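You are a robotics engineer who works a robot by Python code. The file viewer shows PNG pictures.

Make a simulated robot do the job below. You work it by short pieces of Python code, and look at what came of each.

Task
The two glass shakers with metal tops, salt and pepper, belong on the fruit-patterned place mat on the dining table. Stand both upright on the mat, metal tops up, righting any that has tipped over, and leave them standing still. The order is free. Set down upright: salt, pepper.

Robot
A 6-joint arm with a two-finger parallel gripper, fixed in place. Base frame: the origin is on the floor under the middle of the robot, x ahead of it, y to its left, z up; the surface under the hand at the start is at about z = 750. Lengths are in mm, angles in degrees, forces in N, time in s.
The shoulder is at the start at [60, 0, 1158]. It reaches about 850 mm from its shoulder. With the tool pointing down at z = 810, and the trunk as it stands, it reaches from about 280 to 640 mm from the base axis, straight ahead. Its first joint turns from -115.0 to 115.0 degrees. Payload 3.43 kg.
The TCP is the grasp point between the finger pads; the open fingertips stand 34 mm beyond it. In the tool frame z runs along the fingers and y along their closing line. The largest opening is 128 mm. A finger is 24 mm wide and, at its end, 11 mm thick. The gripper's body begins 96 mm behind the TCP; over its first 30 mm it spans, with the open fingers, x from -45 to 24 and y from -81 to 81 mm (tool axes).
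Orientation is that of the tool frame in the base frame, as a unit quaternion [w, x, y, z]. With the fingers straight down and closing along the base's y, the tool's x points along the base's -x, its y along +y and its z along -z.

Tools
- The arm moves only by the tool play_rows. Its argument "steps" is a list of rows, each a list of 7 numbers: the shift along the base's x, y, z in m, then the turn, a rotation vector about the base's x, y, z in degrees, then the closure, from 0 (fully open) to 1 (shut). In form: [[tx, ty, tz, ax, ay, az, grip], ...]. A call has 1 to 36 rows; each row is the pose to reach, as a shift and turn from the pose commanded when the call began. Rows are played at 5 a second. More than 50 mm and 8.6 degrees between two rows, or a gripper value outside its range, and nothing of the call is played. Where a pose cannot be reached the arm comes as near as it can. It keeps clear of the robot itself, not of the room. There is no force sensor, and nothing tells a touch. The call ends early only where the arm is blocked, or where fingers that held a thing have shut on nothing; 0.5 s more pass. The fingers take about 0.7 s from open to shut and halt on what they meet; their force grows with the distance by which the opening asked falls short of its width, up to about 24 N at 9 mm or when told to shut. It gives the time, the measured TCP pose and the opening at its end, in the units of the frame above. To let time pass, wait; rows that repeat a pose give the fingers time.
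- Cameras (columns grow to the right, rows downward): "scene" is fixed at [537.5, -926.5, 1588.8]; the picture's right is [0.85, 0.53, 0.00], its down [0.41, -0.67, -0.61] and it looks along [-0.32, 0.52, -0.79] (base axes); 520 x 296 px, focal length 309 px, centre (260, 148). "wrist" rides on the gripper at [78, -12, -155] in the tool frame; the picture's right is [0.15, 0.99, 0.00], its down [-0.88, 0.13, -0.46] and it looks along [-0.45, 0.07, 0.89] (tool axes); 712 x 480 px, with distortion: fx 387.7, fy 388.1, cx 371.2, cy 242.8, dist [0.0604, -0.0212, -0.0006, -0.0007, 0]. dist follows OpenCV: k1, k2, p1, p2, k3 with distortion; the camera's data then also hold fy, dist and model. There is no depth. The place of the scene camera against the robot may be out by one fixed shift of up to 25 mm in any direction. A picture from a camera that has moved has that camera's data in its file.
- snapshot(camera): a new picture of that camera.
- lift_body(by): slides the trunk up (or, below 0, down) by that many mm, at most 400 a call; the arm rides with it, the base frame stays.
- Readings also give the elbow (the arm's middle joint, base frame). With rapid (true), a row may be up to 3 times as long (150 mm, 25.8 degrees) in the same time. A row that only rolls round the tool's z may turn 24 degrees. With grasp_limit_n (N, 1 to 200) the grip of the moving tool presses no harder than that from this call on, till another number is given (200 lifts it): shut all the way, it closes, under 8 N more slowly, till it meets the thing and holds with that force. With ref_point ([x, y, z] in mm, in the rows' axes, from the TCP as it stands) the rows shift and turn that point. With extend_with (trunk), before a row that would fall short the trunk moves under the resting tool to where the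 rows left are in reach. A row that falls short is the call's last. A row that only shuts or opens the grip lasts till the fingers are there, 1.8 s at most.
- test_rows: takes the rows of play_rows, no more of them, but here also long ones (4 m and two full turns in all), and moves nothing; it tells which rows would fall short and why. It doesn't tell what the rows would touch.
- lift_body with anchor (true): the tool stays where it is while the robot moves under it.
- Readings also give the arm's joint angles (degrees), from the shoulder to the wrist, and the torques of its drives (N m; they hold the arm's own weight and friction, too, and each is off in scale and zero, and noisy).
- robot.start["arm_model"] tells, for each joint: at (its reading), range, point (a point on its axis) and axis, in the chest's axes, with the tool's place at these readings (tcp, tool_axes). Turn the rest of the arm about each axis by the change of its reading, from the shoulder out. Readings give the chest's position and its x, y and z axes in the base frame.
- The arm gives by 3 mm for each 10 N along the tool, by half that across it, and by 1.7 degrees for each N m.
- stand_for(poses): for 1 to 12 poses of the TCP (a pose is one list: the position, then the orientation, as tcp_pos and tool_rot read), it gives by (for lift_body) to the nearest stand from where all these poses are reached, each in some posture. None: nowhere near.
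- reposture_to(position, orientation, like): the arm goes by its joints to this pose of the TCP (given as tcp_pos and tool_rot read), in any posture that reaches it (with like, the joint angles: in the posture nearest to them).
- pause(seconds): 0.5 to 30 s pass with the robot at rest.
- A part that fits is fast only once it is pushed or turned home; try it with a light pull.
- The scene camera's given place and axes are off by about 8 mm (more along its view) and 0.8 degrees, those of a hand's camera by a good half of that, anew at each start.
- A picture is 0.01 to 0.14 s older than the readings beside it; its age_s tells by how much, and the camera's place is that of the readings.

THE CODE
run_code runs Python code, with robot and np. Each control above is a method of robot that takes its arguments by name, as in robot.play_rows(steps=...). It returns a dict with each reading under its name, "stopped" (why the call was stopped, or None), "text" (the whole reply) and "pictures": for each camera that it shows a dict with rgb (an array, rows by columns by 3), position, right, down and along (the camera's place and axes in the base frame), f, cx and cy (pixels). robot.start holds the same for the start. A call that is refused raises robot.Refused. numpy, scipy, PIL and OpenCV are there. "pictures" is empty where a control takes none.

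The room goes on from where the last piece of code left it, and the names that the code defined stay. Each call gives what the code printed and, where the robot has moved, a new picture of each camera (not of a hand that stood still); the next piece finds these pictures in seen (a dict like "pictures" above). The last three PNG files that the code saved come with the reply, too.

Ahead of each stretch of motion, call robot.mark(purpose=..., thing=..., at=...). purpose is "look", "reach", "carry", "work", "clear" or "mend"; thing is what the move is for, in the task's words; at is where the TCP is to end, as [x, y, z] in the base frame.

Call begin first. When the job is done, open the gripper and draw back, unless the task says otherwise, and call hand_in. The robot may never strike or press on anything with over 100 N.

Request:
begin()

```text
The code runs in /workdir/runs/start0.
t: 0.0
tcp_pos: [10.2, -397.5, 1164.3]
tool_rot: [-0.001, 0.001, 1.0, 0.0]
gripper_width: 128.2
joint angles: [97.1, 12.2, 0.0, 89.1, 0.0, 78.7, -97.1]
joint torques: [-1.02, -9.33, -0.05, -5.84, -0.01, 0.16, -0.16]
elbow: [49.1, -95.4, 1441.3]
trunk travel left (down, up): [-838.0, 152.0]
chest position: [0.7, 0.7, 1157.2]
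chest axes: [[1.0, -0.0002, 0.0], [0.0002, 1.0, 0.0], [0.0, 0.0, 1.0]]
at 0 s; pictures: scene, wrist
```

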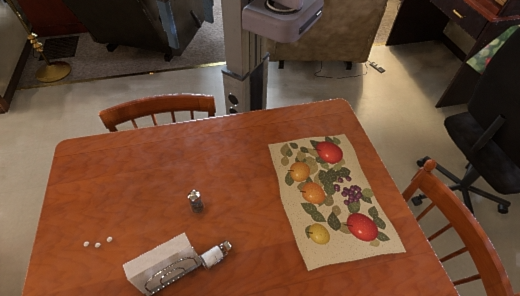

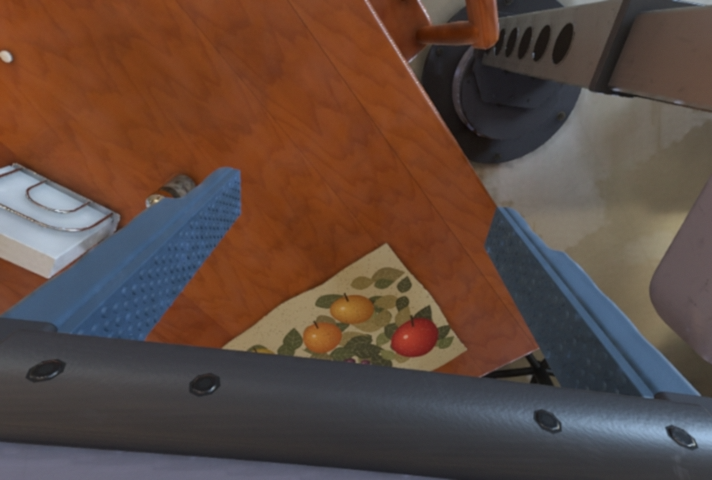

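```python
from PIL import Image
import cv2
s=robot.start
for k,v in s.items():
    if k!='pictures': print(k, v)
for c,p in s['pictures'].items():
    print(c,{k:v for k,v in p.items() if k!='rgb'})
sc=s['pictures']['scene']; wr=s['pictures']['wrist']
Image.fromarray(sc['rgb']).resize((1560,888),Image.LANCZOS).save('a.png')
Image.fromarray(sc['rgb']).crop((110,170,270,296)).resize((1280,1008),Image.BICUBIC).save('b.png')
Image.fromarray(wr['rgb']).resize((1424,960),Image.BICUBIC).save('c.png')
```

```text
stopped None
text t: 0.0
tcp_pos: [10.2, -397.5, 1164.3]
tool_rot: [-0.001, 0.001, 1.0, 0.0]
gripper_width: 128.2
joint angles: [97.1, 12.2, 0.0, 89.1, 0.0, 78.7, -97.1]
joint torques: [-1.02, -9.33, -0.05, -5.84, -0.01, 0.16, -0.16]
elbow: [49.1, -95.4, 1441.3]
trunk travel left (down, up): [-838.0, 152.0]
chest position: [0.7, 0.7, 1157.2]
chest axes: [[1.0, -0.0002, 0.0], [0.0002, 1.0, 0.0], [0.0, 0.0, 1.0]]
t 0.0
tcp_pos [10.2, -397.5, 1164.3]
tool_rot [-0.001, 0.001, 1.0, 0.0]
gripper_width 128.2
joint angles [97.1, 12.2, 0.0, 89.1, 0.0, 78.7, -97.1]
joint torques [-1.02, -9.33, -0.05, -5.84, -0.01, 0.16, -0.16]
elbow [49.1, -95.4, 1441.3]
trunk travel left (down, up) [-838.0, 152.0]
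chest position [0.7, 0.7, 1157.2]
chest axes [[1.0, -0.0002, 0.0], [0.0002, 1.0, 0.0], [0.0, 0.0, 1.0]]
arm_model {'at': [97.13, 12.22, 0.0, 89.12, 0.0, 78.66, -97.11], 'range': [[-112.0, 112.0], [-18.0, 155.0], [0.0, 0.0], [2.0, 147.0], [-164.0, 164.0], [-115.0, 115.0], [-172.0, 172.0]], 'point': [[60.0, 0.0, -100.0], [60.0, 0.0, 0.0], [57.7, -18.7, 87.1], [48.0, -96.3, 282.9], [35.3, -197.5, 298.1], [10.2, -397.9, 257.6], [10.2, -397.9, 187.6]], 'axis': [[0.0, 0.0, -1.0], [0.9923, -0.1241, 0.0], [0.0, 0.0, 0.0], [0.9923, -0.1241, 0.0], [-0.1217, -0.9729, -0.1966], [0.9923, -0.1241, 0.0], [-0.0001, 0.0, -1.0]], 'slides': [False, False, False, False, False, False, False], 'tcp': [10.2, -397.9, 6.6], 'tool_axes': [[-1.0, 0.0002, 0.0001], [0.0002, 1.0, 0.0], [-0.0001, 0.0, -1.0]]}
scene {'position': array([ 537.5, -926.5, 1588.8]), 'right': array([0.8511, 0.525 , 0.    ]), 'down': array([ 0.4142, -0.6714, -0.6145]), 'along': array([-0.3226,  0.523 , -0.7889]), 'f': 309.4, 'cx': 260.0, 'cy': 148.0, 'age_s': 0.056}
wrist {'position': array([ -67.8, -409.1, 1319.7]), 'right': array([-1.469e-01,  9.892e-01,  9.000e-04]), 'down': array([0.8801, 0.1303, 0.4566]), 'along': array([ 0.4516,  0.0678, -0.8896]), 'f': 387.7, 'cx': 371.2, 'cy': 242.8, 'fy': 388.1, 'dist': array([ 0.0604, -0.0212, -0.0006, -0.0007,  0.    ]), 'model': 'radial', 'age_s': 0.027}
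at 0 s; pictures: a.png, b.png, c.png
```

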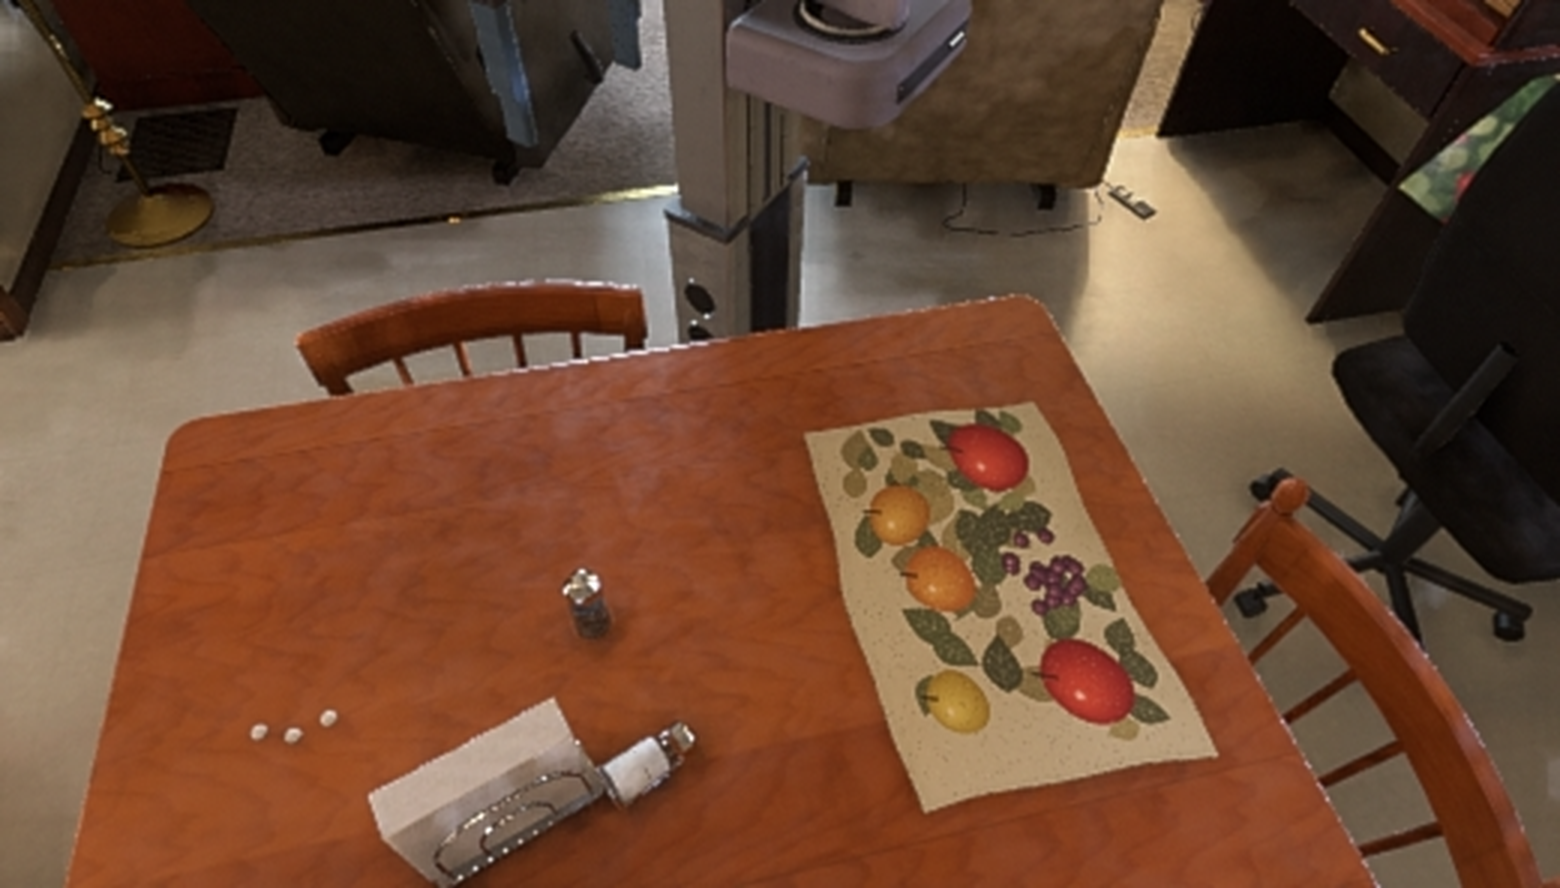

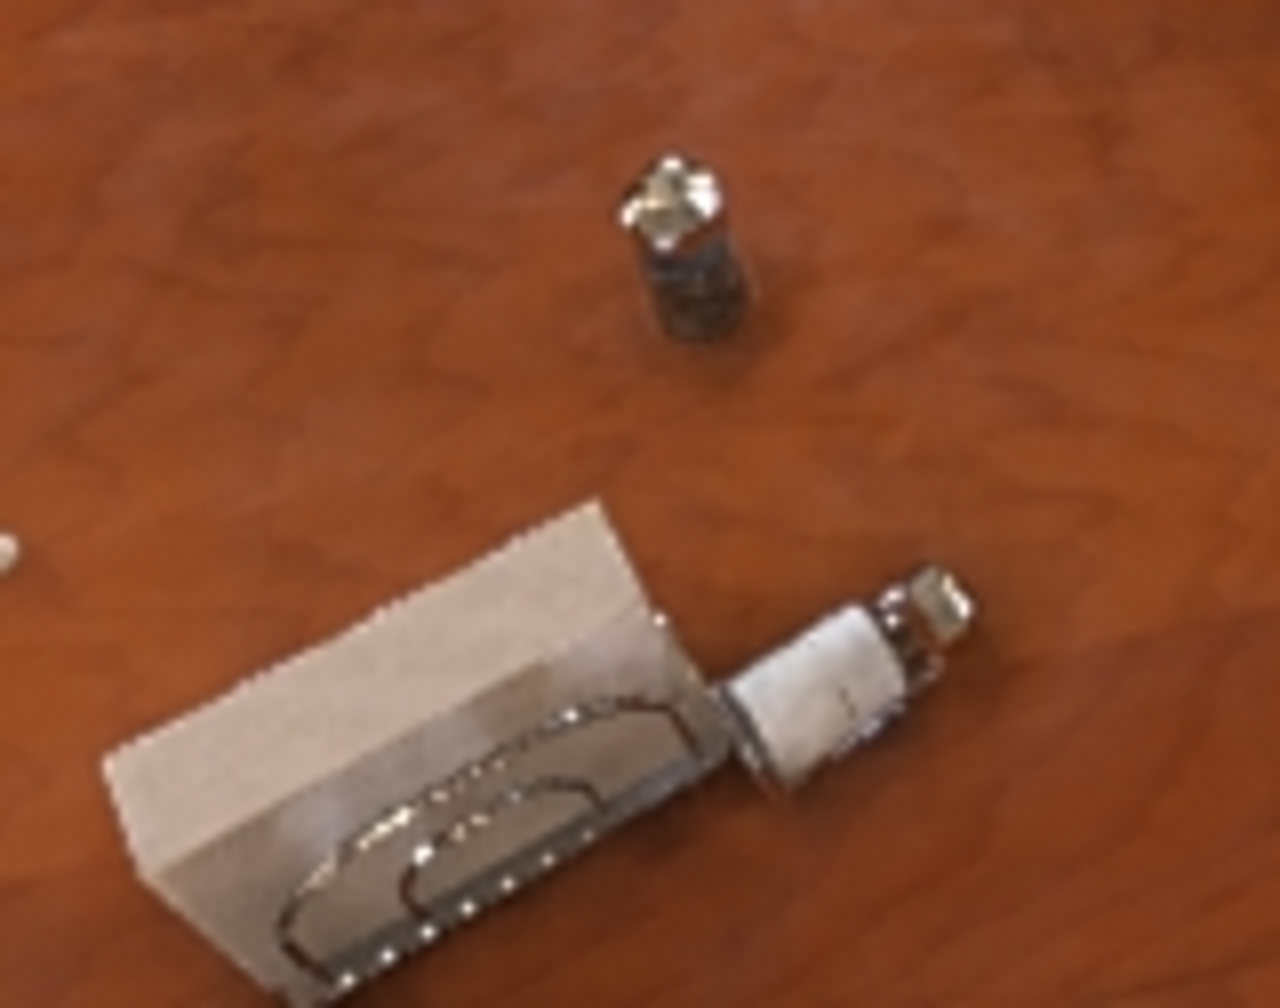

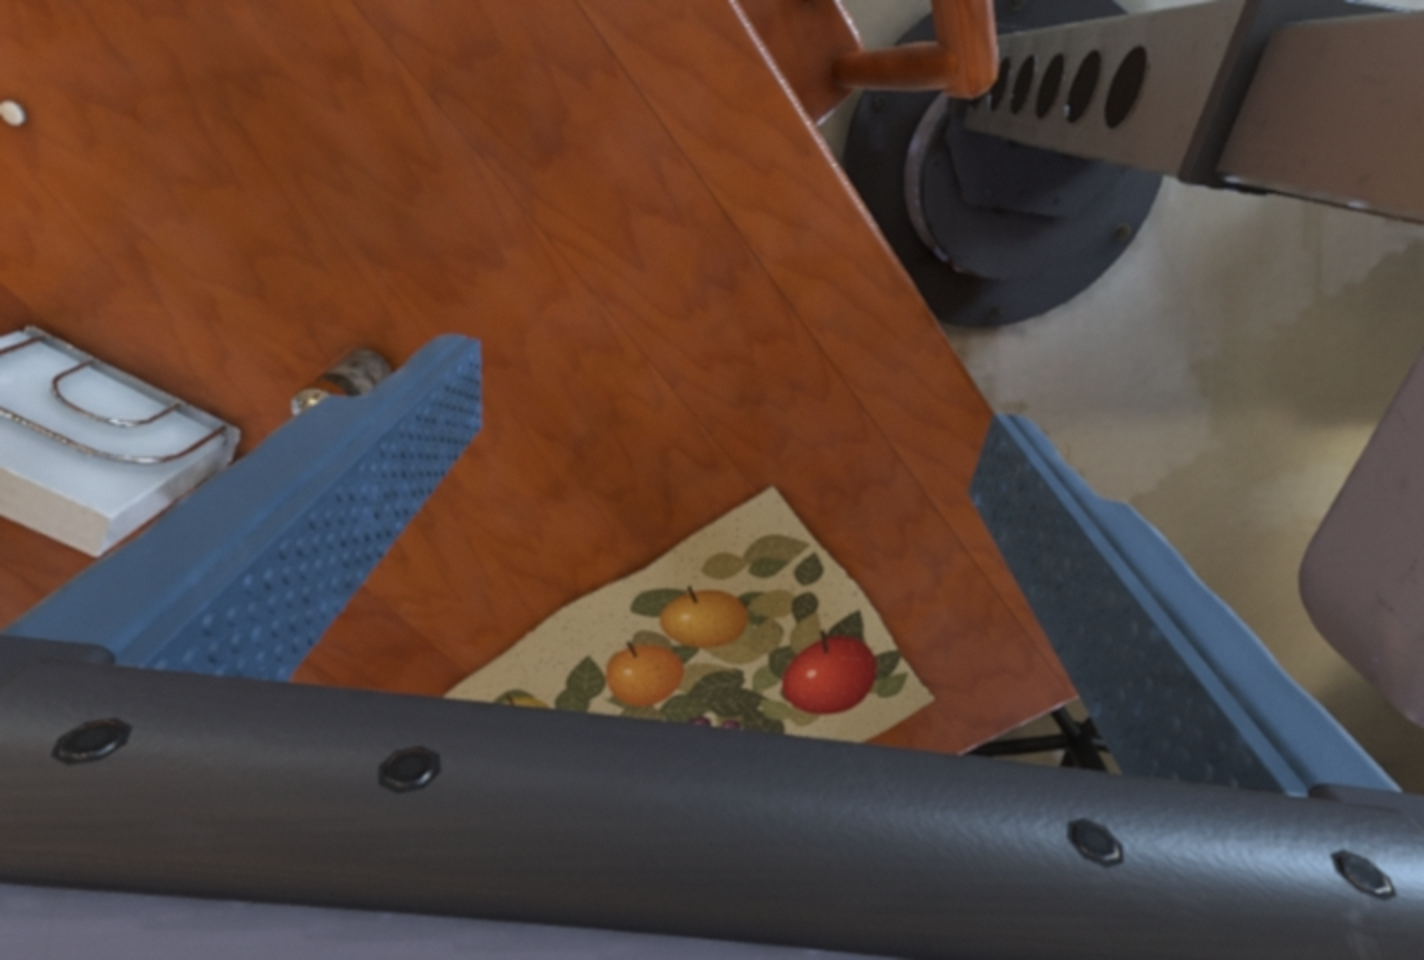

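```python
from scipy.spatial.transform import Rotation as Rot
def ray(p,u,v):
    if 'dist' in p:
        K=np.array([[p['f'],0,p['cx']],[0,p['fy'],p['cy']],[0,0,1]])
        x,y=cv2.undistortPoints(np.array([[[u,v]]],float),K,np.array(p['dist'],float))[0,0]
    else:
        x=(u-p['cx'])/p['f']; y=(v-p['cy'])/p['f']
    d=x*np.array(p['right'])+y*np.array(p['down'])+np.array(p['along'])
    return np.array(p['position'],float), d/np.linalg.norm(d)
def onz(p,u,v,z):
    o,d=ray(p,u,v); return o+d*(z-o[2])/d[2]
def proj(p,X):
    X=np.atleast_2d(X)-np.array(p['position'])
    c=np.stack([X@p['right'],X@p['down'],X@p['along']],1)
    if 'dist' in p:
        K=np.array([[p['f'],0,p['cx']],[0,p['fy'],p['cy']],[0,0,1]])
        return cv2.projectPoints(c,np.zeros(3),np.zeros(3),K,np.array(p['dist'],float))[0][:,0]
    return np.stack([p['cx']+p['f']*c[:,0]/c[:,2],p['cy']+p['f']*c[:,1]/c[:,2]],1)
def tri(obs):
    A=np.zeros((3,3));b=np.zeros(3);rs=[]
    for p,u,v in obs:
        o,d=ray(p,u,v);M=np.eye(3)-np.outer(d,d);A+=M;b+=M@o;rs.append((o,M))
    X=np.linalg.solve(A,b)
    return X.round(1),[round(float(np.linalg.norm(M@(X-o))),1) for o,M in rs]
np.set_printoptions(suppress=True,precision=2)
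print('matA',tri([(sc,805/3,434/3),(wr,773/2,486/2)]))
print('matB',tri([(sc,1035/3,402/3),(wr,934/2,698/2)]))
print('pep top',tri([(sc,110+670/8,170+195/8),(wr,311/2,402/2)]))
print('pill',tri([(sc,329/3,718/3),(wr,12/2,112/2)]))
print('napkin top corner',tri([(sc,110+598/8,170+500/8),(wr,108/2,520/2)]))
print('napkin top corner2',tri([(sc,110+645/8,170+605/8),(wr,99/2,556/2)]))
for n,(u,v) in dict(A=(805,434),B=(1035,402),C=(1217,757),D=(925,811),tabl=(175,425),tabr=(1035,295)).items():
    print(n,onz(sc,u/3,v/3,750))
print('pep base',onz(sc,110+702/8,170+305/8,750), onz(wr,368/2,370/2,750))
print('salt base',onz(sc,110+750/8,170+735/8,770),'salt top',onz(sc,110+958/8,170+592/8,770))
print('salt sides',onz(sc,110+790/8,170+640/8,770),onz(sc,110+850/8,170+750/8,770))
print('wr mat',onz(wr,773/2,486/2,750),onz(wr,934/2,698/2,750))
```

```text
matA (array([ 214.1, -343.3,  754.5]), [2.6, 2.6])
matB (array([ 419.3, -152.9,  748.1]), [2.3, 2.3])
pep top (array([ 158.8, -660.9,  834.7]), [0.4, 0.4])
pill (array([  19.1, -863.8,  761.3]), [5.6, 5.6])
napkin top corner (array([ 233.4, -767.9,  884.3]), [3.6, 3.6])
napkin top corner2 (array([ 264.6, -783.6,  879.7]), [4.6, 4.6])
A [ 211.39 -342.79  750.  ]
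B [ 419.   -157.67  750.  ]
C [ 720.88 -468.61  750.  ]
D [ 516.47 -650.48  750.  ]
tabl [-419.62 -716.29  750.  ]
tabr [348.81  15.29 750.  ]
pep base [ 155.79 -661.56  750.  ] [ 165.81 -660.28  750.  ]
salt base [ 275.43 -780.95  770.  ] salt top [ 305.71 -706.37  770.  ]
salt sides [ 267.43 -749.2   770.  ] [ 306.04 -767.7   770.  ]
wr mat [ 218.07 -340.62  750.  ] [ 419.63 -151.5   750.  ]
at 0 s; pictures: none, as the robot has not moved
```

```python
from scipy.optimize import least_squares
am=s['arm_model']; q0=np.array(am['at']); rng=np.array(am['range'])
def fk(q,cz,full=False):
    R=np.eye(3);t=np.zeros(3);pts=[]
    for i in range(7):
        ax=np.array(am['axis'][i]);p=np.array(am['point'][i])
        pts.append(R@p+t+[0.7,0.7,cz])
        if np.linalg.norm(ax)<.5: continue
        Ri=Rot.from_rotvec(ax/np.linalg.norm(ax)*np.radians(q[i]-q0[i])).as_matrix()
        t=t+R@(p-Ri@p);R=R@Ri
    P=R@np.array(am['tcp'])+t+[0.7,0.7,cz]; T=R@np.array(am['tool_axes']).T
    return (P,T,pts) if full else (P,T)
idx=[0,1,3,4,5,6]
def ik(P,T,cz,qi):
    def f(x):
        q=np.zeros(7);q[idx]=x;p,t=fk(q,cz)
        return np.r_[p-P,200*Rot.from_matrix(t@T.T).as_rotvec()]
    lo=rng[idx,0].copy();lo[2]=13.5
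    r=least_squares(f,np.clip(np.array(qi)[idx],lo+.01,rng[idx,1]-.01),bounds=(lo,rng[idx,1]))
    q=np.zeros(7);q[idx]=r.x
    return q,np.linalg.norm(r.fun)
def toolR(az,th,roll=0):
    # tool leans th from straight down, pointing to azimuth az; camera on the az side; roll about the horizontal az direction
    h=np.array([np.cos(np.radians(az)),np.sin(np.radians(az)),0]);Z=np.array([0,0,1.])
    c,s_=np.cos(np.radians(th)),np.sin(np.radians(th))
    z=-c*Z+s_*h;x=s_*Z+c*h;y=np.cross(z,x)
    return Rot.from_rotvec(h*np.radians(roll)).as_matrix()@np.stack([x,y,z],1)
def quat(T):
    q=Rot.from_matrix(T).as_quat();return [q[3],q[0],q[1],q[2]]
def mat(q): return Rot.from_quat([q[1],q[2],q[3],q[0]]).as_matrix()
print('chair',tri([(sc,640/3,288/3),(wr,985/2,88/2)]))
for uv in [(370,797),(555,698),(572,735),(390,838)]: print('nap',onz(sc,uv[0]/3,uv[1]/3,880))
for uv in [(110+735/8,170+750/8),(110+320/8,170+1000/8)]: print('napbase',onz(sc,*uv,753))
cz=940
for az,th in [(-100,40),(-105,45),(-110,45),(-105,55)]:
    print('pep',az,th,ik(np.array([160,-661,800]),toolR(az,th),cz,[80,50,0,50,0,50,-150]))
G=np.array([292,-739,770.])
for az in (-112,-105,-100):
  for th in (55,60,65,70):
    for roll in (0,10):
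        T=toolR(az,th,roll);P=G-15*T[:,2];W=P-251*T[:,2]
        print('salt',az,th,roll,round(np.linalg.norm(W-[60.7,.7,cz])),ik(P,T,cz,[60,70,0,40,-50,50,-120]))
```

```text
chair (array([ -86.1, -258.5,  767. ]), [0.9, 0.9])
nap [ 162.5  -901.71  880.  ]
nap [ 229.73 -769.48  880.  ]
nap [ 260.59 -785.79  880.  ]
nap [ 196.93 -914.74  880.  ]
napbase [ 268.8  -784.41  753.  ]
napbase [ 206.23 -913.08  753.  ]
pep -100 40 (array([  75.79,   46.85,    0.  ,   74.  ,  -36.42,   26.35, -127.51]), np.float64(2.30867857305261e-13))
pep -105 45 (array([  73.5 ,   46.81,    0.  ,   77.16,  -55.95,   26.48, -103.61]), np.float64(4.64426368178214e-13))
pep -110 45 (array([ 72.08,  48.52,   0.  ,  73.93, -55.6 ,  31.77, -99.99]), np.float64(2.7484882364848554e-13))
pep -105 55 (array([ 71.77,  46.22,   0.  ,  85.67, -93.88,  26.74, -65.05]), np.float64(4.718062050097615e-13))
salt -112 55 0 622 (array([  60.23,   85.16,    0.  ,   13.5 ,  -53.02,   51.45, -106.11]), np.float64(12.561196436200946))
salt -112 55 10 602 (array([ 61.35,  80.03,   0.  ,  23.47, -54.28,  44.62, -94.76]), np.float64(6.976148342589604e-13))
salt -112 60 0 616 (array([  59.2 ,   86.84,    0.  ,   13.5 ,  -60.27,   51.15, -100.1 ]), np.float64(8.02848173223581))
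salt -112 60 10 598 (array([ 60.21,  78.48,   0.  ,  30.24, -66.49,  43.11, -82.21]), np.float64(2.1531220193615517e-13))
salt -112 65 0 611 (array([ 58.28,  88.7 ,   0.  ,  13.5 , -67.85,  51.19, -93.74]), np.float64(4.753614100219546))
salt -112 65 10 595 (array([ 59.19,  79.21,   0.  ,  32.7 , -76.7 ,  44.13, -72.25]), np.float64(4.521810782300803e-13))
salt -112 70 0 608 (array([ 57.53,  90.7 ,   0.  ,  13.5 , -75.6 ,  51.6 , -87.19]), np.float64(2.8415176730928637))
salt -112 70 10 596 (array([ 58.28,  81.34,   0.  ,  32.51, -84.94,  46.48, -64.74]), np.float64(3.675902508033307e-13))
salt -105 55 0 603 (array([  61.47,   80.92,    0.  ,   21.28,  -52.34,   45.44, -109.13]), np.float64(7.291810291568935e-12))
salt -105 55 10 585 (array([ 63.35,  70.55,   0.  ,  42.36, -61.37,  32.36, -89.34]), np.float64(1.5622838091651452e-13))
salt -105 60 0 595 (array([ 60.64,  76.55,   0.  ,  33.7 , -67.17,  41.06, -93.11]), np.float64(4.296442706788241e-12))
salt -105 60 10 579 (array([ 62.28,  70.34,   0.  ,  46.58, -76.64,  32.57, -73.87]), np.float64(9.659795987243052e-13))
salt -105 65 0 589 (array([ 59.91,  75.77,   0.  ,  39.3 , -80.12,  40.65, -79.94]), np.float64(9.549368215055997e-13))
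salt -105 65 10 575 (array([ 61.29,  71.22,   0.  ,  48.9 , -89.41,  34.98, -61.03]), np.float64(2.6496345483242285e-13))
salt -105 70 0 585 (array([ 59.29,  76.42,   0.  ,  42.26, -91.26,  42.28, -68.96]), np.float64(2.0235166183336212e-13))
salt -105 70 10 574 (array([ 60.4 ,  72.99,   0.  ,  49.62, -99.13,  38.71, -51.41]), np.float64(3.5004159145520257e-13))
salt -100 55 0 590 (array([  62.86,   72.6 ,    0.  ,   37.81,  -57.92,   35.7 , -104.18]), np.float64(2.543175443668817e-13))
salt -100 55 10 575 (array([ 64.97,  67.16,   0.  ,  49.13, -64.64,  25.47, -88.76]), np.float64(2.383425260201207e-13))
salt -100 60 0 581 (array([ 62.12,  71.01,   0.  ,  44.84, -74.03,  33.58, -87.69]), np.float64(2.3262373225209016e-11))
salt -100 60 10 568 (array([ 63.97,  67.01,   0.  ,  53.32, -84.06,  26.2 , -69.03]), np.float64(2.7455954719343155e-13))
salt -100 65 0 575 (array([ 61.46,  70.89,   0.  ,  49.23, -88.99,  34.38, -72.61]), np.float64(2.7952966732146684e-13))
salt -100 65 10 563 (array([ 63.03,  67.84,   0.  ,  55.85, -99.3 ,  29.53, -53.56]), np.float64(2.8215903129199716e-13))
salt -100 70 0 570 (array([  60.9 ,   71.81,    0.  ,   51.79, -101.31,   37.18,  -60.36]), np.float64(2.4680812838165466e-13))
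salt -100 70 10 561 (array([  62.17,   69.48,    0.  ,   56.95, -109.86,   34.26,  -42.86]), np.float64(7.317736693863971e-13))
at 0 s; pictures: none, as the robot has not moved
```

```python
from scipy.spatial.transform import Slerp
from scipy.interpolate import CubicSpline, PchipInterpolator
last=dict(s)
def cur(): return np.array(last['tcp_pos'],float), mat(last['tool_rot'])
def show(r):
    global last
    last=r
    print({k:r[k] for k in ['stopped','t','tcp_pos','tool_rot','gripper_width','joint angles','joint torques','chest position'] if k in r})
def ease(n):
    t=np.arange(1,n+1)/n; return t*t*(3-2*t)
def bez(pts,u):
    pts=[np.array(p,float) for p in pts]
    while len(pts)>1: pts=[a*(1-u)+b*u for a,b in zip(pts,pts[1:])]
    return pts[0]
def slerp(A,B,u): return Rot.from_rotvec(Rot.from_matrix(B@A.T).as_rotvec()*u).as_matrix()@A
def to_rows(poses):
    P0,T0=cur()
    return [[*((P-P0)/1000),*np.degrees(Rot.from_matrix(T@T0.T).as_rotvec()),float(g)] for P,T,g in poses]
def path(ctrl,T1,g0,g1,n):
    P0,T0=cur()
    return [(bez([P0]+list(ctrl),u),slerp(T0,T1,u),g0+(g1-g0)*u) for u in ease(n)]
def check(poses,pr=True):
    q=np.array(last['joint angles']);cz=last['chest position'][2]
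    for P,T,g in poses:
        q,e=ik(P,T,cz,q)
        if pr: print(P.round(0),q.round(0),round(e,1))
    rows=np.array(to_rows(poses));d=np.diff(np.vstack([np.zeros(7),rows]),axis=0)
    print('max step',np.linalg.norm(d[:,:3],axis=1).max()*1000,np.linalg.norm(d[:,3:6],axis=1).max())
    t=robot.test_rows(steps=rows.tolist());print(t['text']);return t
def play(poses,**k):
    r=robot.play_rows(steps=np.array(to_rows(poses)).tolist(),**k);show(r);return r
def gw(w): return 1-w/128
Tp=toolR(-102,45);Pp=np.array([160,-661,800.]);pre=Pp-115*Tp[:,2]
robot.mark(purpose='reach',thing='pepper shaker',at=pre.tolist())
show(robot.lift_body(by=-215))
ps=path([pre-90*Tp[:,2],pre],Tp,0,gw(85),15)
t=check(ps)
print({k:v for k,v in t.items() if k!='text'})
```

```text
{'stopped': None, 't': 3.2, 'tcp_pos': [10.3, -398.4, 950.8], 'tool_rot': [-0.001, 0.001, 1.0, 0.0], 'gripper_width': 128.2, 'joint angles': [97.1, 12.2, 0.0, 89.0, 0.0, 78.8, -97.1], 'joint torques': [-1.41, -8.92, -0.36, -6.2, 0.0, 0.07, -0.2], 'chest position': [0.4, 0.1, 942.0]}
[  15. -401.  951.] [ 96.  13.   0.  88.  -1.  79. -97.] 0.0
[  27. -410.  950.] [ 94.  13.   0.  88.  -2.  77. -97.] 0.0
[  46. -423.  949.] [ 90.  14.   0.  87.  -4.  76. -96.] 0.0
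[  67. -439.  947.] [ 85.  15.   0.  86.  -7.  73. -97.] 0.0
[  91. -457.  944.] [ 81.  17.   0.  85. -10.  70. -97.] 0.0
[ 113. -476.  940.] [ 77.  18.   0.  84. -14.  67. -99.] 0.0
[ 133. -495.  934.] [  73.   20.    0.   84.  -19.   63. -100.] 0.0
[ 150. -514.  927.] [  71.   22.    0.   85.  -23.   58. -102.] 0.0
[ 162. -530.  919.] [  69.   23.    0.   86.  -28.   53. -104.] 0.0
[ 171. -545.  910.] [  68.   24.    0.   88.  -33.   47. -106.] 0.0
[ 176. -558.  902.] [  68.   25.    0.   91.  -38.   41. -107.] 0.0
[ 178. -568.  894.] [  68.   25.    0.   93.  -44.   36. -107.] 0.0
[ 178. -575.  887.] [  69.   26.    0.   95.  -49.   32. -106.] 0.0
[ 177. -580.  883.] [  69.   26.    0.   96.  -53.   29. -105.] 0.0
[ 177. -581.  881.] [  69.   26.    0.   97.  -54.   28. -105.] 0.0
max step 29.760144461750414 8.813866115196852
every row is in reach
{'stopped': None, 'every row is in reach': '', 'pictures': {}}
at 3 s; pictures: scene, wrist
```

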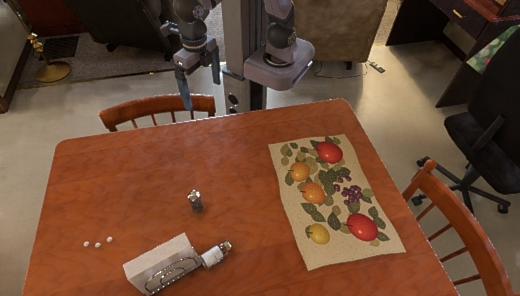

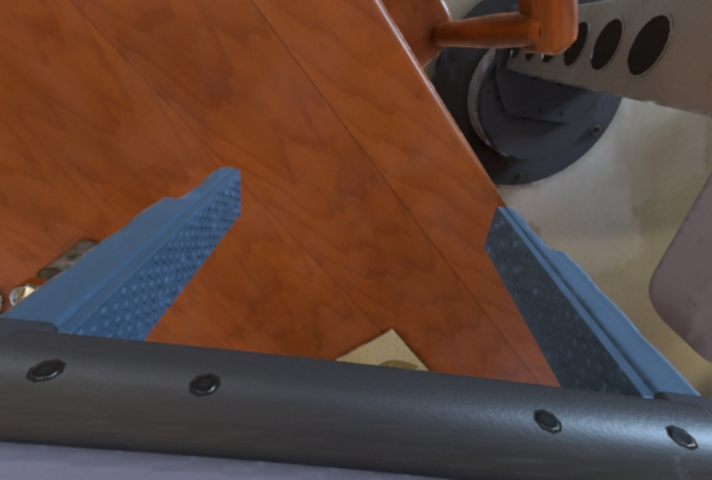

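```python
w1=seen['wrist']
print('matA',tri([(wr,773/2,486/2),(w1,392,327.5)]))
ps=path([pre-90*Tp[:,2],pre],Tp,0,gw(85),16)
r=play(ps)
```

```text
matA (array([ 219.3, -341.9,  748.3]), [1.5, 1.5])
{'stopped': None, 't': 6.9, 'tcp_pos': [177.3, -581.8, 879.1], 'tool_rot': [-0.296, -0.585, 0.717, -0.238], 'gripper_width': 85.1, 'joint angles': [69.4, 26.4, 0.0, 96.5, -54.2, 27.8, -105.2], 'joint torques': [-1.57, -13.19, -0.24, -5.97, -0.49, -0.11, -0.11], 'chest position': [0.4, -0.0, 941.9]}
at 7 s; pictures: scene, wrist
```

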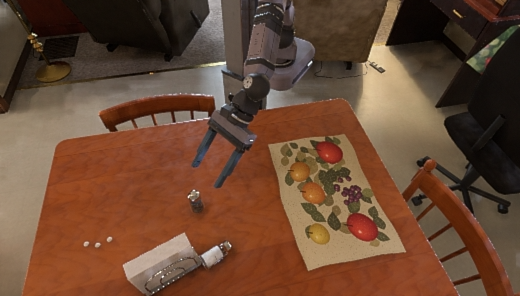

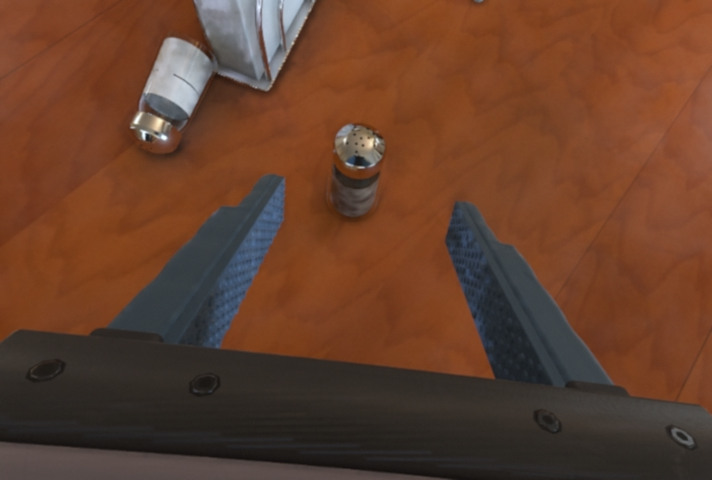

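```python
w2=seen['wrist'];s2=seen['scene']
def crop(p,box,k,name,pts=None):
    im=Image.fromarray(p['rgb']).crop(box).resize(((box[2]-box[0])*k,(box[3]-box[1])*k),Image.BICUBIC)
    if pts is not None:
        from PIL import ImageDraw
        d=ImageDraw.Draw(im)
        for u,v in proj(p,pts):
            x=(u-box[0])*k;y=(v-box[1])*k;d.ellipse([x-1.2,y-1.2,x+1.2,y+1.2],fill=(0,255,0))
    im.save(name)
crop(w2,(300,110,420,235),8,'a.png')
crop(w2,(110,0,330,170),6,'b.png')
print({k:v for k,v in w2.items() if k!='rgb'})
```

```text
{'position': array([ 199.4, -531.1, 1043.3]), 'right': array([-0.99,  0.1 ,  0.11]), 'down': array([ 0.06,  0.95, -0.3 ]), 'along': array([-0.13, -0.29, -0.95]), 'f': 387.7, 'cx': 371.2, 'cy': 242.8, 'fy': 388.1, 'dist': array([ 0.06, -0.02, -0.  , -0.  ,  0.  ]), 'model': 'radial', 'age_s': 0.053}
at 7 s; pictures: a.png, b.png
```

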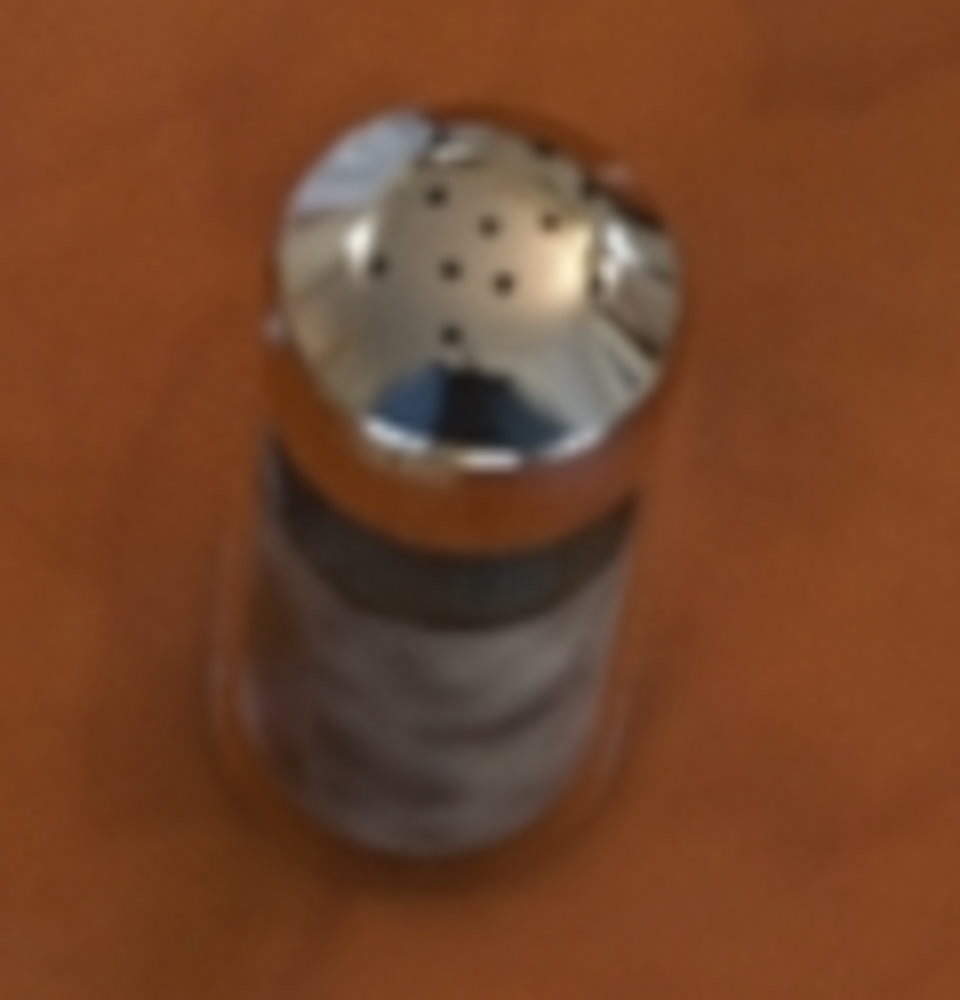

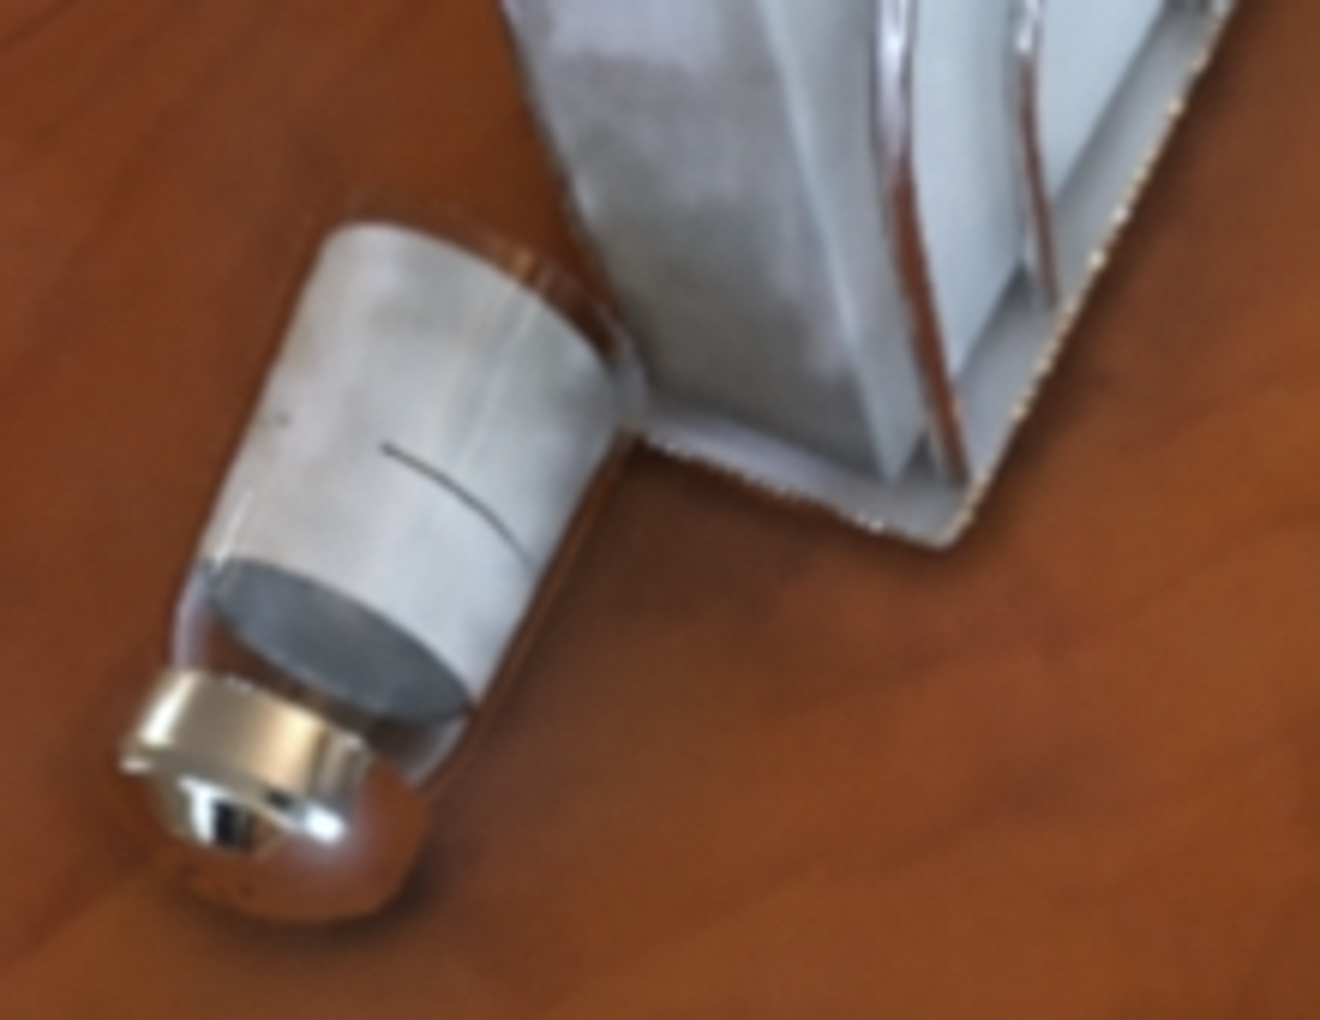

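```python
print('pep top',tri([(sc,110+670/8,170+190/8),(wr,311/2,402/2),(w2,361.25,138.25)]), tri([(wr,311/2,402/2),(w2,361.25,138.25)]), tri([(w1,18,296),(w2,361.25,138.25)]))
print('pep base',onz(w2,300+422/8,110+675/8,751),onz(w2,300+205/8,110+660/8,753),onz(w2,300+640/8,110+690/8,753))
print('cap',onz(w2,300+277/8,110+270/8,824),onz(w2,300+688/8,110+300/8,824))
f=lambda x,y,z:onz(w2,110+x/6,y/6,z)
print('salt fill top',f(342,640,771),f(208,575,771),f(474,706,771))
print('salt fill bottom',f(328,240,772),f(618,400,772))
print('cap',f(120,750,769),f(415,870,769))
print('nap base',f(950,548,753),f(635,435,753),f(1230,10,753))
def tool_cam(p,P,T):
    q=dict(p);q['position']=T.T@(np.array(p['position'])-P)
    for k in('right','down','along'):q[k]=T.T@np.array(p[k])
    return q
P,T=cur();wc=tool_cam(w2,P,T);print(wc['position'],wc['right'],wc['down'],wc['along'])
pts=np.array([[x,y,z] for x in(-12,12) for y in(-42.55,42.55) for z in(34,17,0,-20,-40)])
crop(wc,(200,150,560,400),4,'a.png',pts)
wc0=dict(wc);wc0['rgb']=w1['rgb']
pts=np.array([[x,y,z] for x in(-12,12) for y in(-64.1,64.1) for z in(34,17,0,-20,-40)])
crop(wc0,(140,150,600,400),3,'b.png',pts)
```

```text
pep top (array([ 162.7, -661. ,  835.1]), [4.7, 3.5, 7.3]) (array([ 167.5, -670.7,  817.4]), [1.0, 1.0]) (array([ 167.5, -670.9,  825.3]), [3.4, 3.4])
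pep base [ 170.08 -661.48  751.  ] [ 192.07 -663.31  753.  ] [ 148.06 -657.79  753.  ]
cap [ 185.92 -664.31  824.  ] [ 153.11 -660.53  824.  ]
salt fill top [ 307.11 -731.29  771.  ] [ 323.12 -740.83  771.  ] [ 291.28 -721.57  771.  ]
salt fill bottom [ 310.35 -791.93  772.  ] [ 273.9  -767.27  772.  ]
cap [ 332.8  -716.94  769.  ] [ 298.33 -699.49  769.  ]
nap base [ 234.21 -759.31  753.  ] [ 276.83 -777.95  753.  ] [ 188.54 -856.49  753.  ]
[  76.87  -10.54 -154.92] [0.15 0.99 0.  ] [-0.88  0.13 -0.45] [-0.45  0.07  0.89]
at 7 s; pictures: a.png, b.png
```

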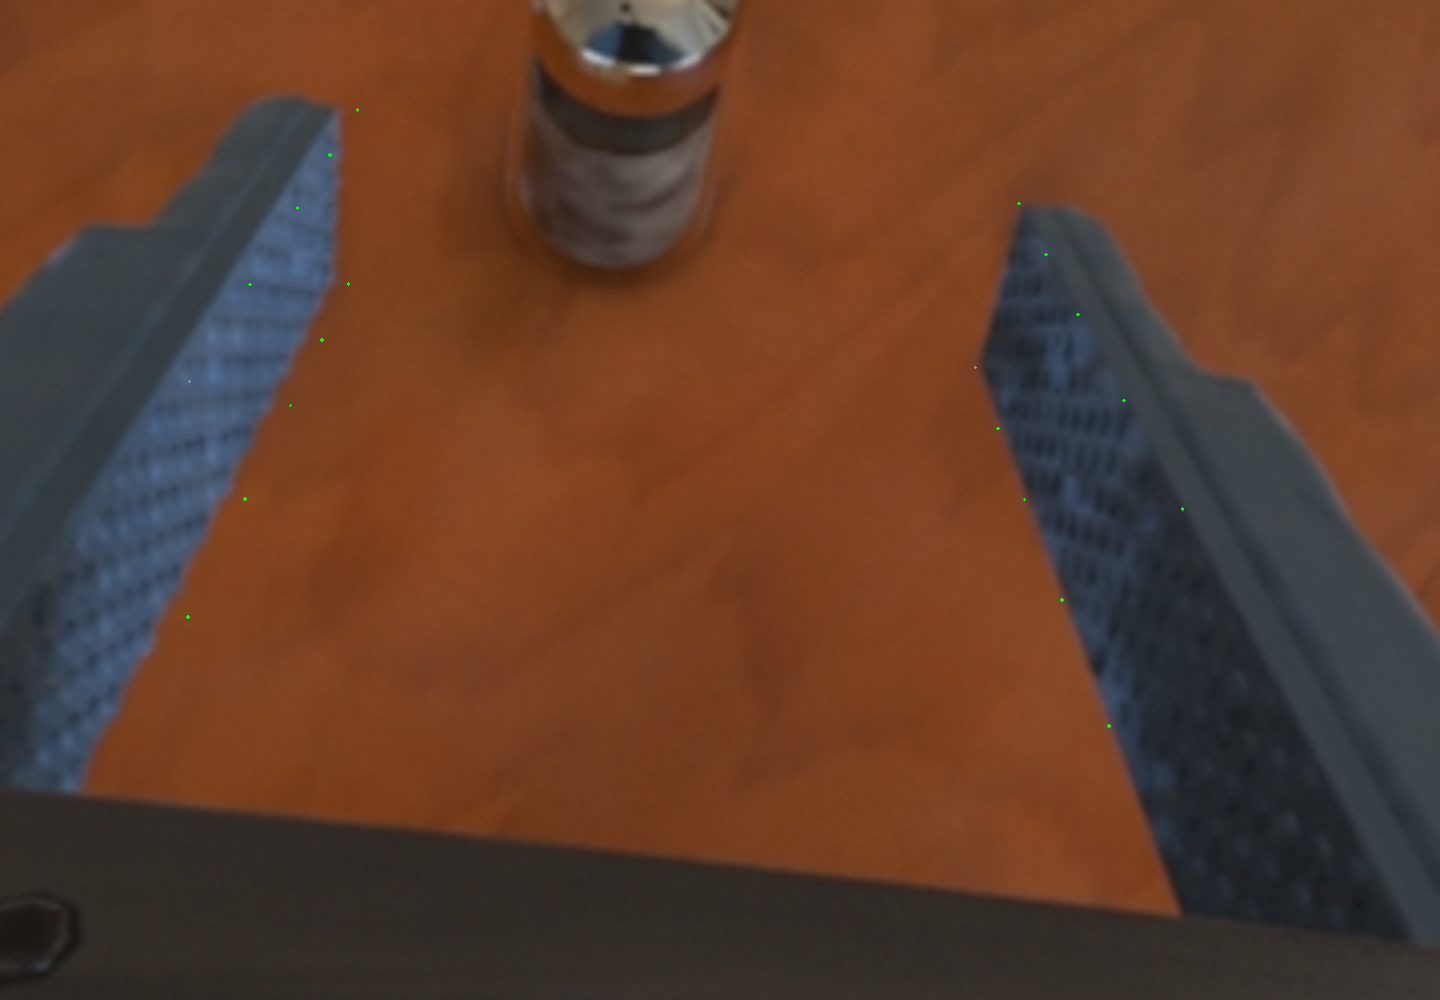

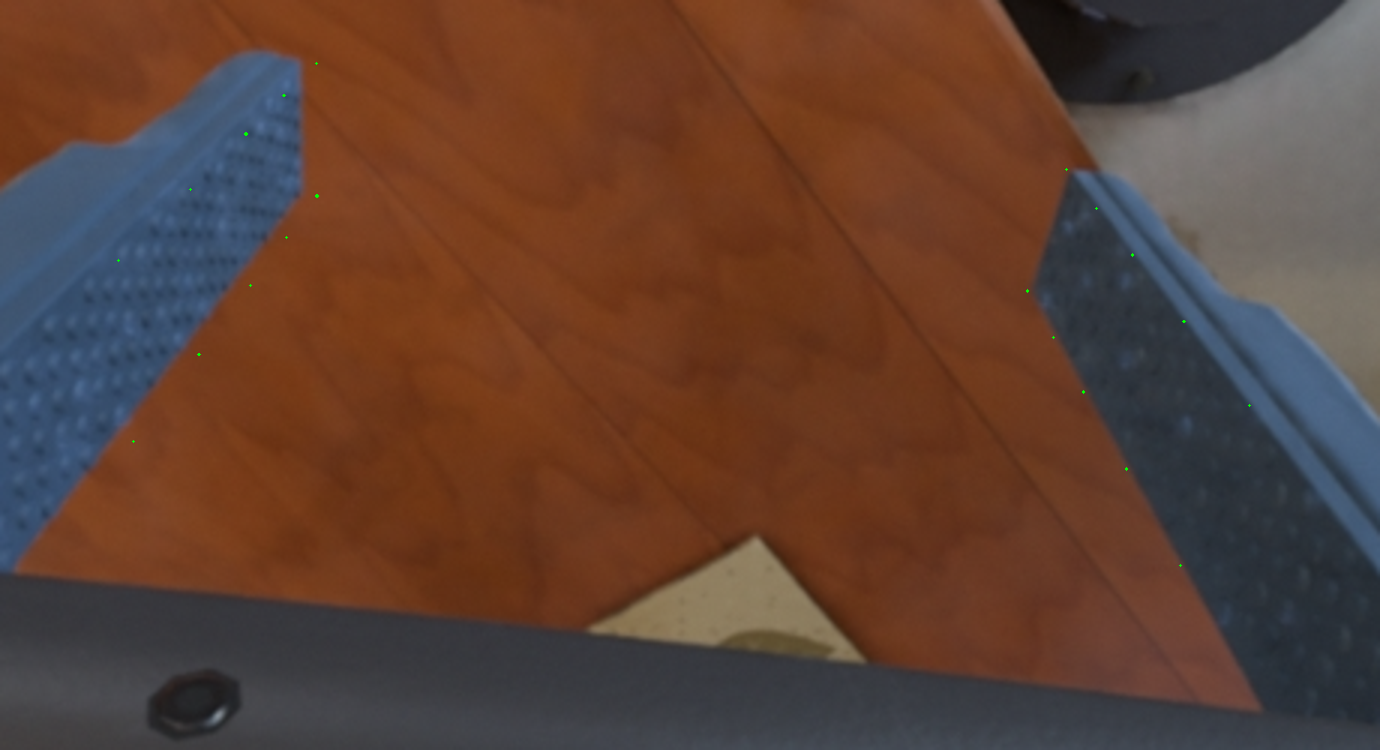

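```python
def ortho(p,z,x0,x1,y0,y1,res=1.0,mask=None):
    xs=np.arange(x0,x1,res);ys=np.arange(y1,y0,-res)
    X,Y=np.meshgrid(xs,ys);W=np.stack([X.ravel(),Y.ravel(),np.full(X.size,float(z))],1)
    C=(W-p['position']);cx=C@p['right'];cy=C@p['down'];cz_=C@p['along']
    x=cx/cz_;y=cy/cz_;r2=x*x+y*y
    if 'dist' in p:
        k1,k2,p1,p2,_=p['dist'];k=1+k1*r2+k2*r2*r2
        x,y=x*k+2*p1*x*y+p2*(r2+2*x*x),y*k+p1*(r2+2*y*y)+2*p2*x*y
    u=(p['cx']+p['f']*x-.5);v=(p['cy']+p.get('fy',p['f'])*y-.5)
    u[(cz_<=0)|(r2>1.6)]=-10
    u=u.reshape(X.shape).astype('f4');v=v.reshape(X.shape).astype('f4')
    return cv2.remap(p['rgb'],u,v,cv2.INTER_CUBIC)
def woodmask(im):
    f=im.astype(float);m=(f[...,0]>1.45*f[...,1])&(f[...,0]>2*f[...,2])&(f[...,0]>70)
    return cv2.erode(m.astype('u1'),np.ones((9,9),'u1'))
def hp(im,m):
    g=np.log(im[...,:2].astype('f4').sum(2)+1);m=m.astype('f4')
    b=lambda s_:cv2.GaussianBlur(g*m,(0,0),s_)/(cv2.GaussianBlur(m,(0,0),s_)+1e-4)
    return (b(1.5)-b(7))*m
def match(pa,pb,box,h=28,S=14,thr=.6):
    A=ortho(pa,750,*box);B=ortho(pb,750,*box);ma,mb=woodmask(A),woodmask(B);a,b=hp(A,ma),hp(B,mb);out=[]
    for i in range(h+S,a.shape[0]-h-S,20):
        for j in range(h+S,a.shape[1]-h-S,20):
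            if ma[i-h:i+h,j-h:j+h].mean()<.97 or mb[i-h:i+h,j-h:j+h].mean()<.97: continue
            c=cv2.matchTemplate(b[i-h-S:i+h+S,j-h-S:j+h+S],a[i-h:i+h,j-h:j+h],cv2.TM_CCOEFF_NORMED)
            _,mx,_,(x,y)=cv2.minMaxLoc(c)
            if mx<thr or min(x,y)==0 or max(x,y)==2*S: continue
            g=np.array([c[y,x+1]-c[y,x-1],c[y+1,x]-c[y-1,x]])/2
            xy=(c[y+1,x+1]+c[y-1,x-1]-c[y+1,x-1]-c[y-1,x+1])/4
            H=np.array([[c[y,x+1]+c[y,x-1]-2*mx,xy],[xy,c[y+1,x]+c[y-1,x]-2*mx]])
            d=np.clip(-np.linalg.solve(H,g),-1,1)+[x-S,y-S]
            Xa=np.array([box[0]+j,box[3]-i,750.]);Xb=Xa+[d[0],-d[1],0]
            out.append((pa,proj(pa,Xa)[0],pb,proj(pb,Xb)[0],Xb-Xa))
    return out
box=(-250,450,-900,-200)
M=[]
for a,b in[(wr,w1),(wr,w2),(w1,w2)]:
    m=match(a,b,box);print(len(m),np.median([x[4] for x in m],0),np.std([x[4] for x in m],0));M+=m
def corr(p,x):
    q=dict(p);Rc=np.stack([p['right'],p['down'],p['along']],1)
    q['position']=np.array(p['position'])+Rc@x[:3]
    Rn=Rc@Rot.from_rotvec(np.radians(x[3:6])).as_matrix()
    q['right'],q['down'],q['along']=Rn.T;return q
tips=[((12,-42.55,34),(200+340/4,150+108/4)),((-12,-42.55,34),(200+334/4,150+283/4)),((12,42.55,34),(200+1024/4,150+207/4)),((-12,42.55,34),(200+980/4,150+362/4)),
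((12,-64.1,34),(140+301/3,150+60/3)),((-12,-64.1,34),(140+303/3,150+194/3)),((12,64.1,34),(140+1072/3,150+171/3)),((-12,64.1,34),(140+1034/3,150+288/3))]
def res(x):
    r=[x[:3]/3.5,x[3:6]/.35];cache={}
    def C(p):
        if id(p) not in cache: cache[id(p)]=corr(p,x)
        return cache[id(p)]
    for pa,ua,pb,ub,_ in M: r.append((onz(C(pa),*ua,x[6])-onz(C(pb),*ub,x[6]))[:2]/1.5)
    for X,uv in tips:
        X=np.array(X,float);X[1]+=np.sign(X[1])*x[7]
        r.append((proj(C(wc),X)[0]-uv)/1.0)
    r.append([x[7]/.7])
    return np.concatenate(r)
o=least_squares(res,np.r_[np.zeros(6),750,0],loss='soft_l1');xc=o.x
print(xc,np.sqrt(np.diag(np.linalg.inv(o.jac.T@o.jac))),np.median(abs(o.fun)),o.fun[-17:])
W2=corr(w2,xc);W0=corr(wr,xc);W1=corr(w1,xc)
print('pep base',onz(W2,300+422/8,110+675/8,xc[6]+2),onz(W2,300+205/8,110+660/8,xc[6]+2),onz(W2,300+640/8,110+690/8,xc[6]+2))
for z in (820,830,840): print(onz(W2,361.25,138.25,z))
```

```text
187 [ 1.88 -2.05  0.  ] [0.11 0.14 0.  ]
87 [ 3.26 -0.31  0.  ] [0.61 0.9  0.  ]
15 [1.43 3.03 0.  ] [0.21 0.46 0.  ]
[  1.85  -2.29   4.81  -0.25  -0.26  -0.5  748.28   0.27] [0.33 0.36 1.44 0.04 0.08 0.14 1.53 0.43] 0.23256899297840997 [ 0.31  1.02 -0.45  1.6  -0.16  1.7  -0.54  4.71 -0.02  1.11 -0.44  1.63
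  0.29  2.49 -0.64  4.78  0.39]
pep base [ 169.68 -661.98  750.28] [ 191.37 -664.5   750.28] [ 147.57 -659.39  750.28]
[ 167.74 -670.    820.  ]
[ 169.06 -663.83  830.  ]
[ 170.38 -657.66  840.  ]
at 7 s; pictures: none, as the robot has not moved
```

```python
Pp=np.array([169.3,-662,799.])
robot.mark(purpose='reach',thing='pepper shaker',at=Pp.tolist())
ps=path([Pp-60*Tp[:,2],Pp],Tp,gw(85),gw(68),8)+[(Pp,Tp,1.0)]
r=play(ps,grasp_limit_n=18)
```

```text
{'stopped': None, 't': 10.2, 'tcp_pos': [169.6, -660.6, 798.8], 'tool_rot': [-0.301, -0.577, 0.719, -0.242], 'gripper_width': 37.4, 'joint angles': [73.0, 46.7, 0.0, 78.3, -57.8, 24.3, -103.1], 'joint torques': [-1.34, -15.85, -0.1, -5.84, -0.34, 0.01, -0.2], 'chest position': [0.4, 0.1, 941.9]}
at 10 s; pictures: scene, wrist
```

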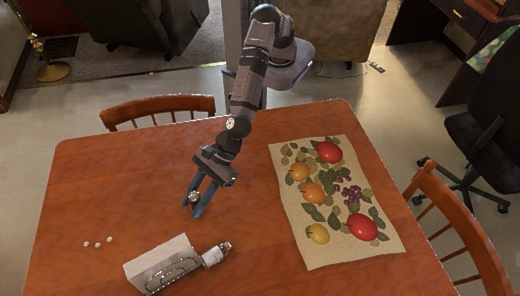

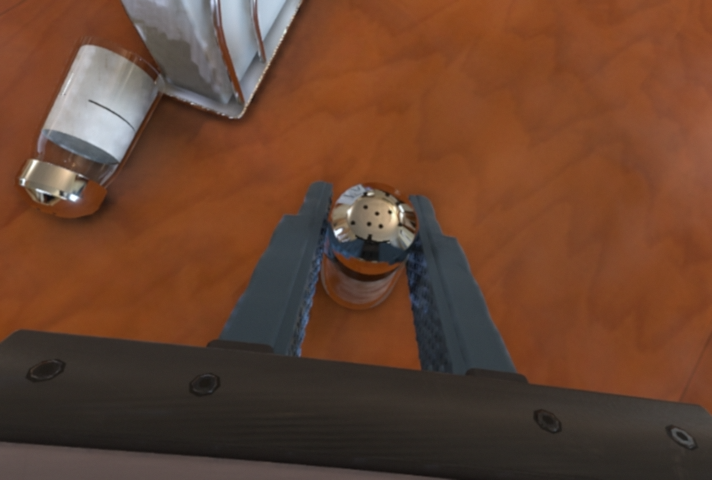

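```python
w3=seen['wrist'];s3=seen['scene'];Pg_pep,Tg_pep=cur()
for a,b in[(w2,w3),(wr,w3)]:
    m=match(a,b,box);print(len(m),np.median([x[4] for x in m],0),np.std([x[4] for x in m],0));M+=m
o=least_squares(res,xc,loss='soft_l1');xc=o.x;print(xc,np.sqrt(np.diag(np.linalg.inv(o.jac.T@o.jac))))
W2=corr(w2,xc);W0=corr(wr,xc);W1=corr(w1,xc);W3=corr(w3,xc)
print('pep top',tri([(W2,361.25,138.25),(W3,377.8,213.5)]))
crop(w3,(0,0,260,240),5,'a.png')
crop(w3,(300,165,450,325),6,'b.png')
b2=(100,760,-950,-100)
Image.fromarray(ortho(sc,750,*b2)).save('c.png')
```

```text
82 [-2.27  0.77  0.  ] [0.52 0.3  0.  ]
76 [1.19 0.3  0.  ] [0.75 1.09 0.  ]
[  1.11  -0.64   4.76  -0.14  -0.07  -0.48 751.09   0.25] [0.32 0.29 1.14 0.03 0.07 0.12 1.29 0.35]
pep top (array([ 170. , -658.1,  837.1]), [0.1, 0.1])
at 10 s; pictures: a.png, b.png, c.png
```

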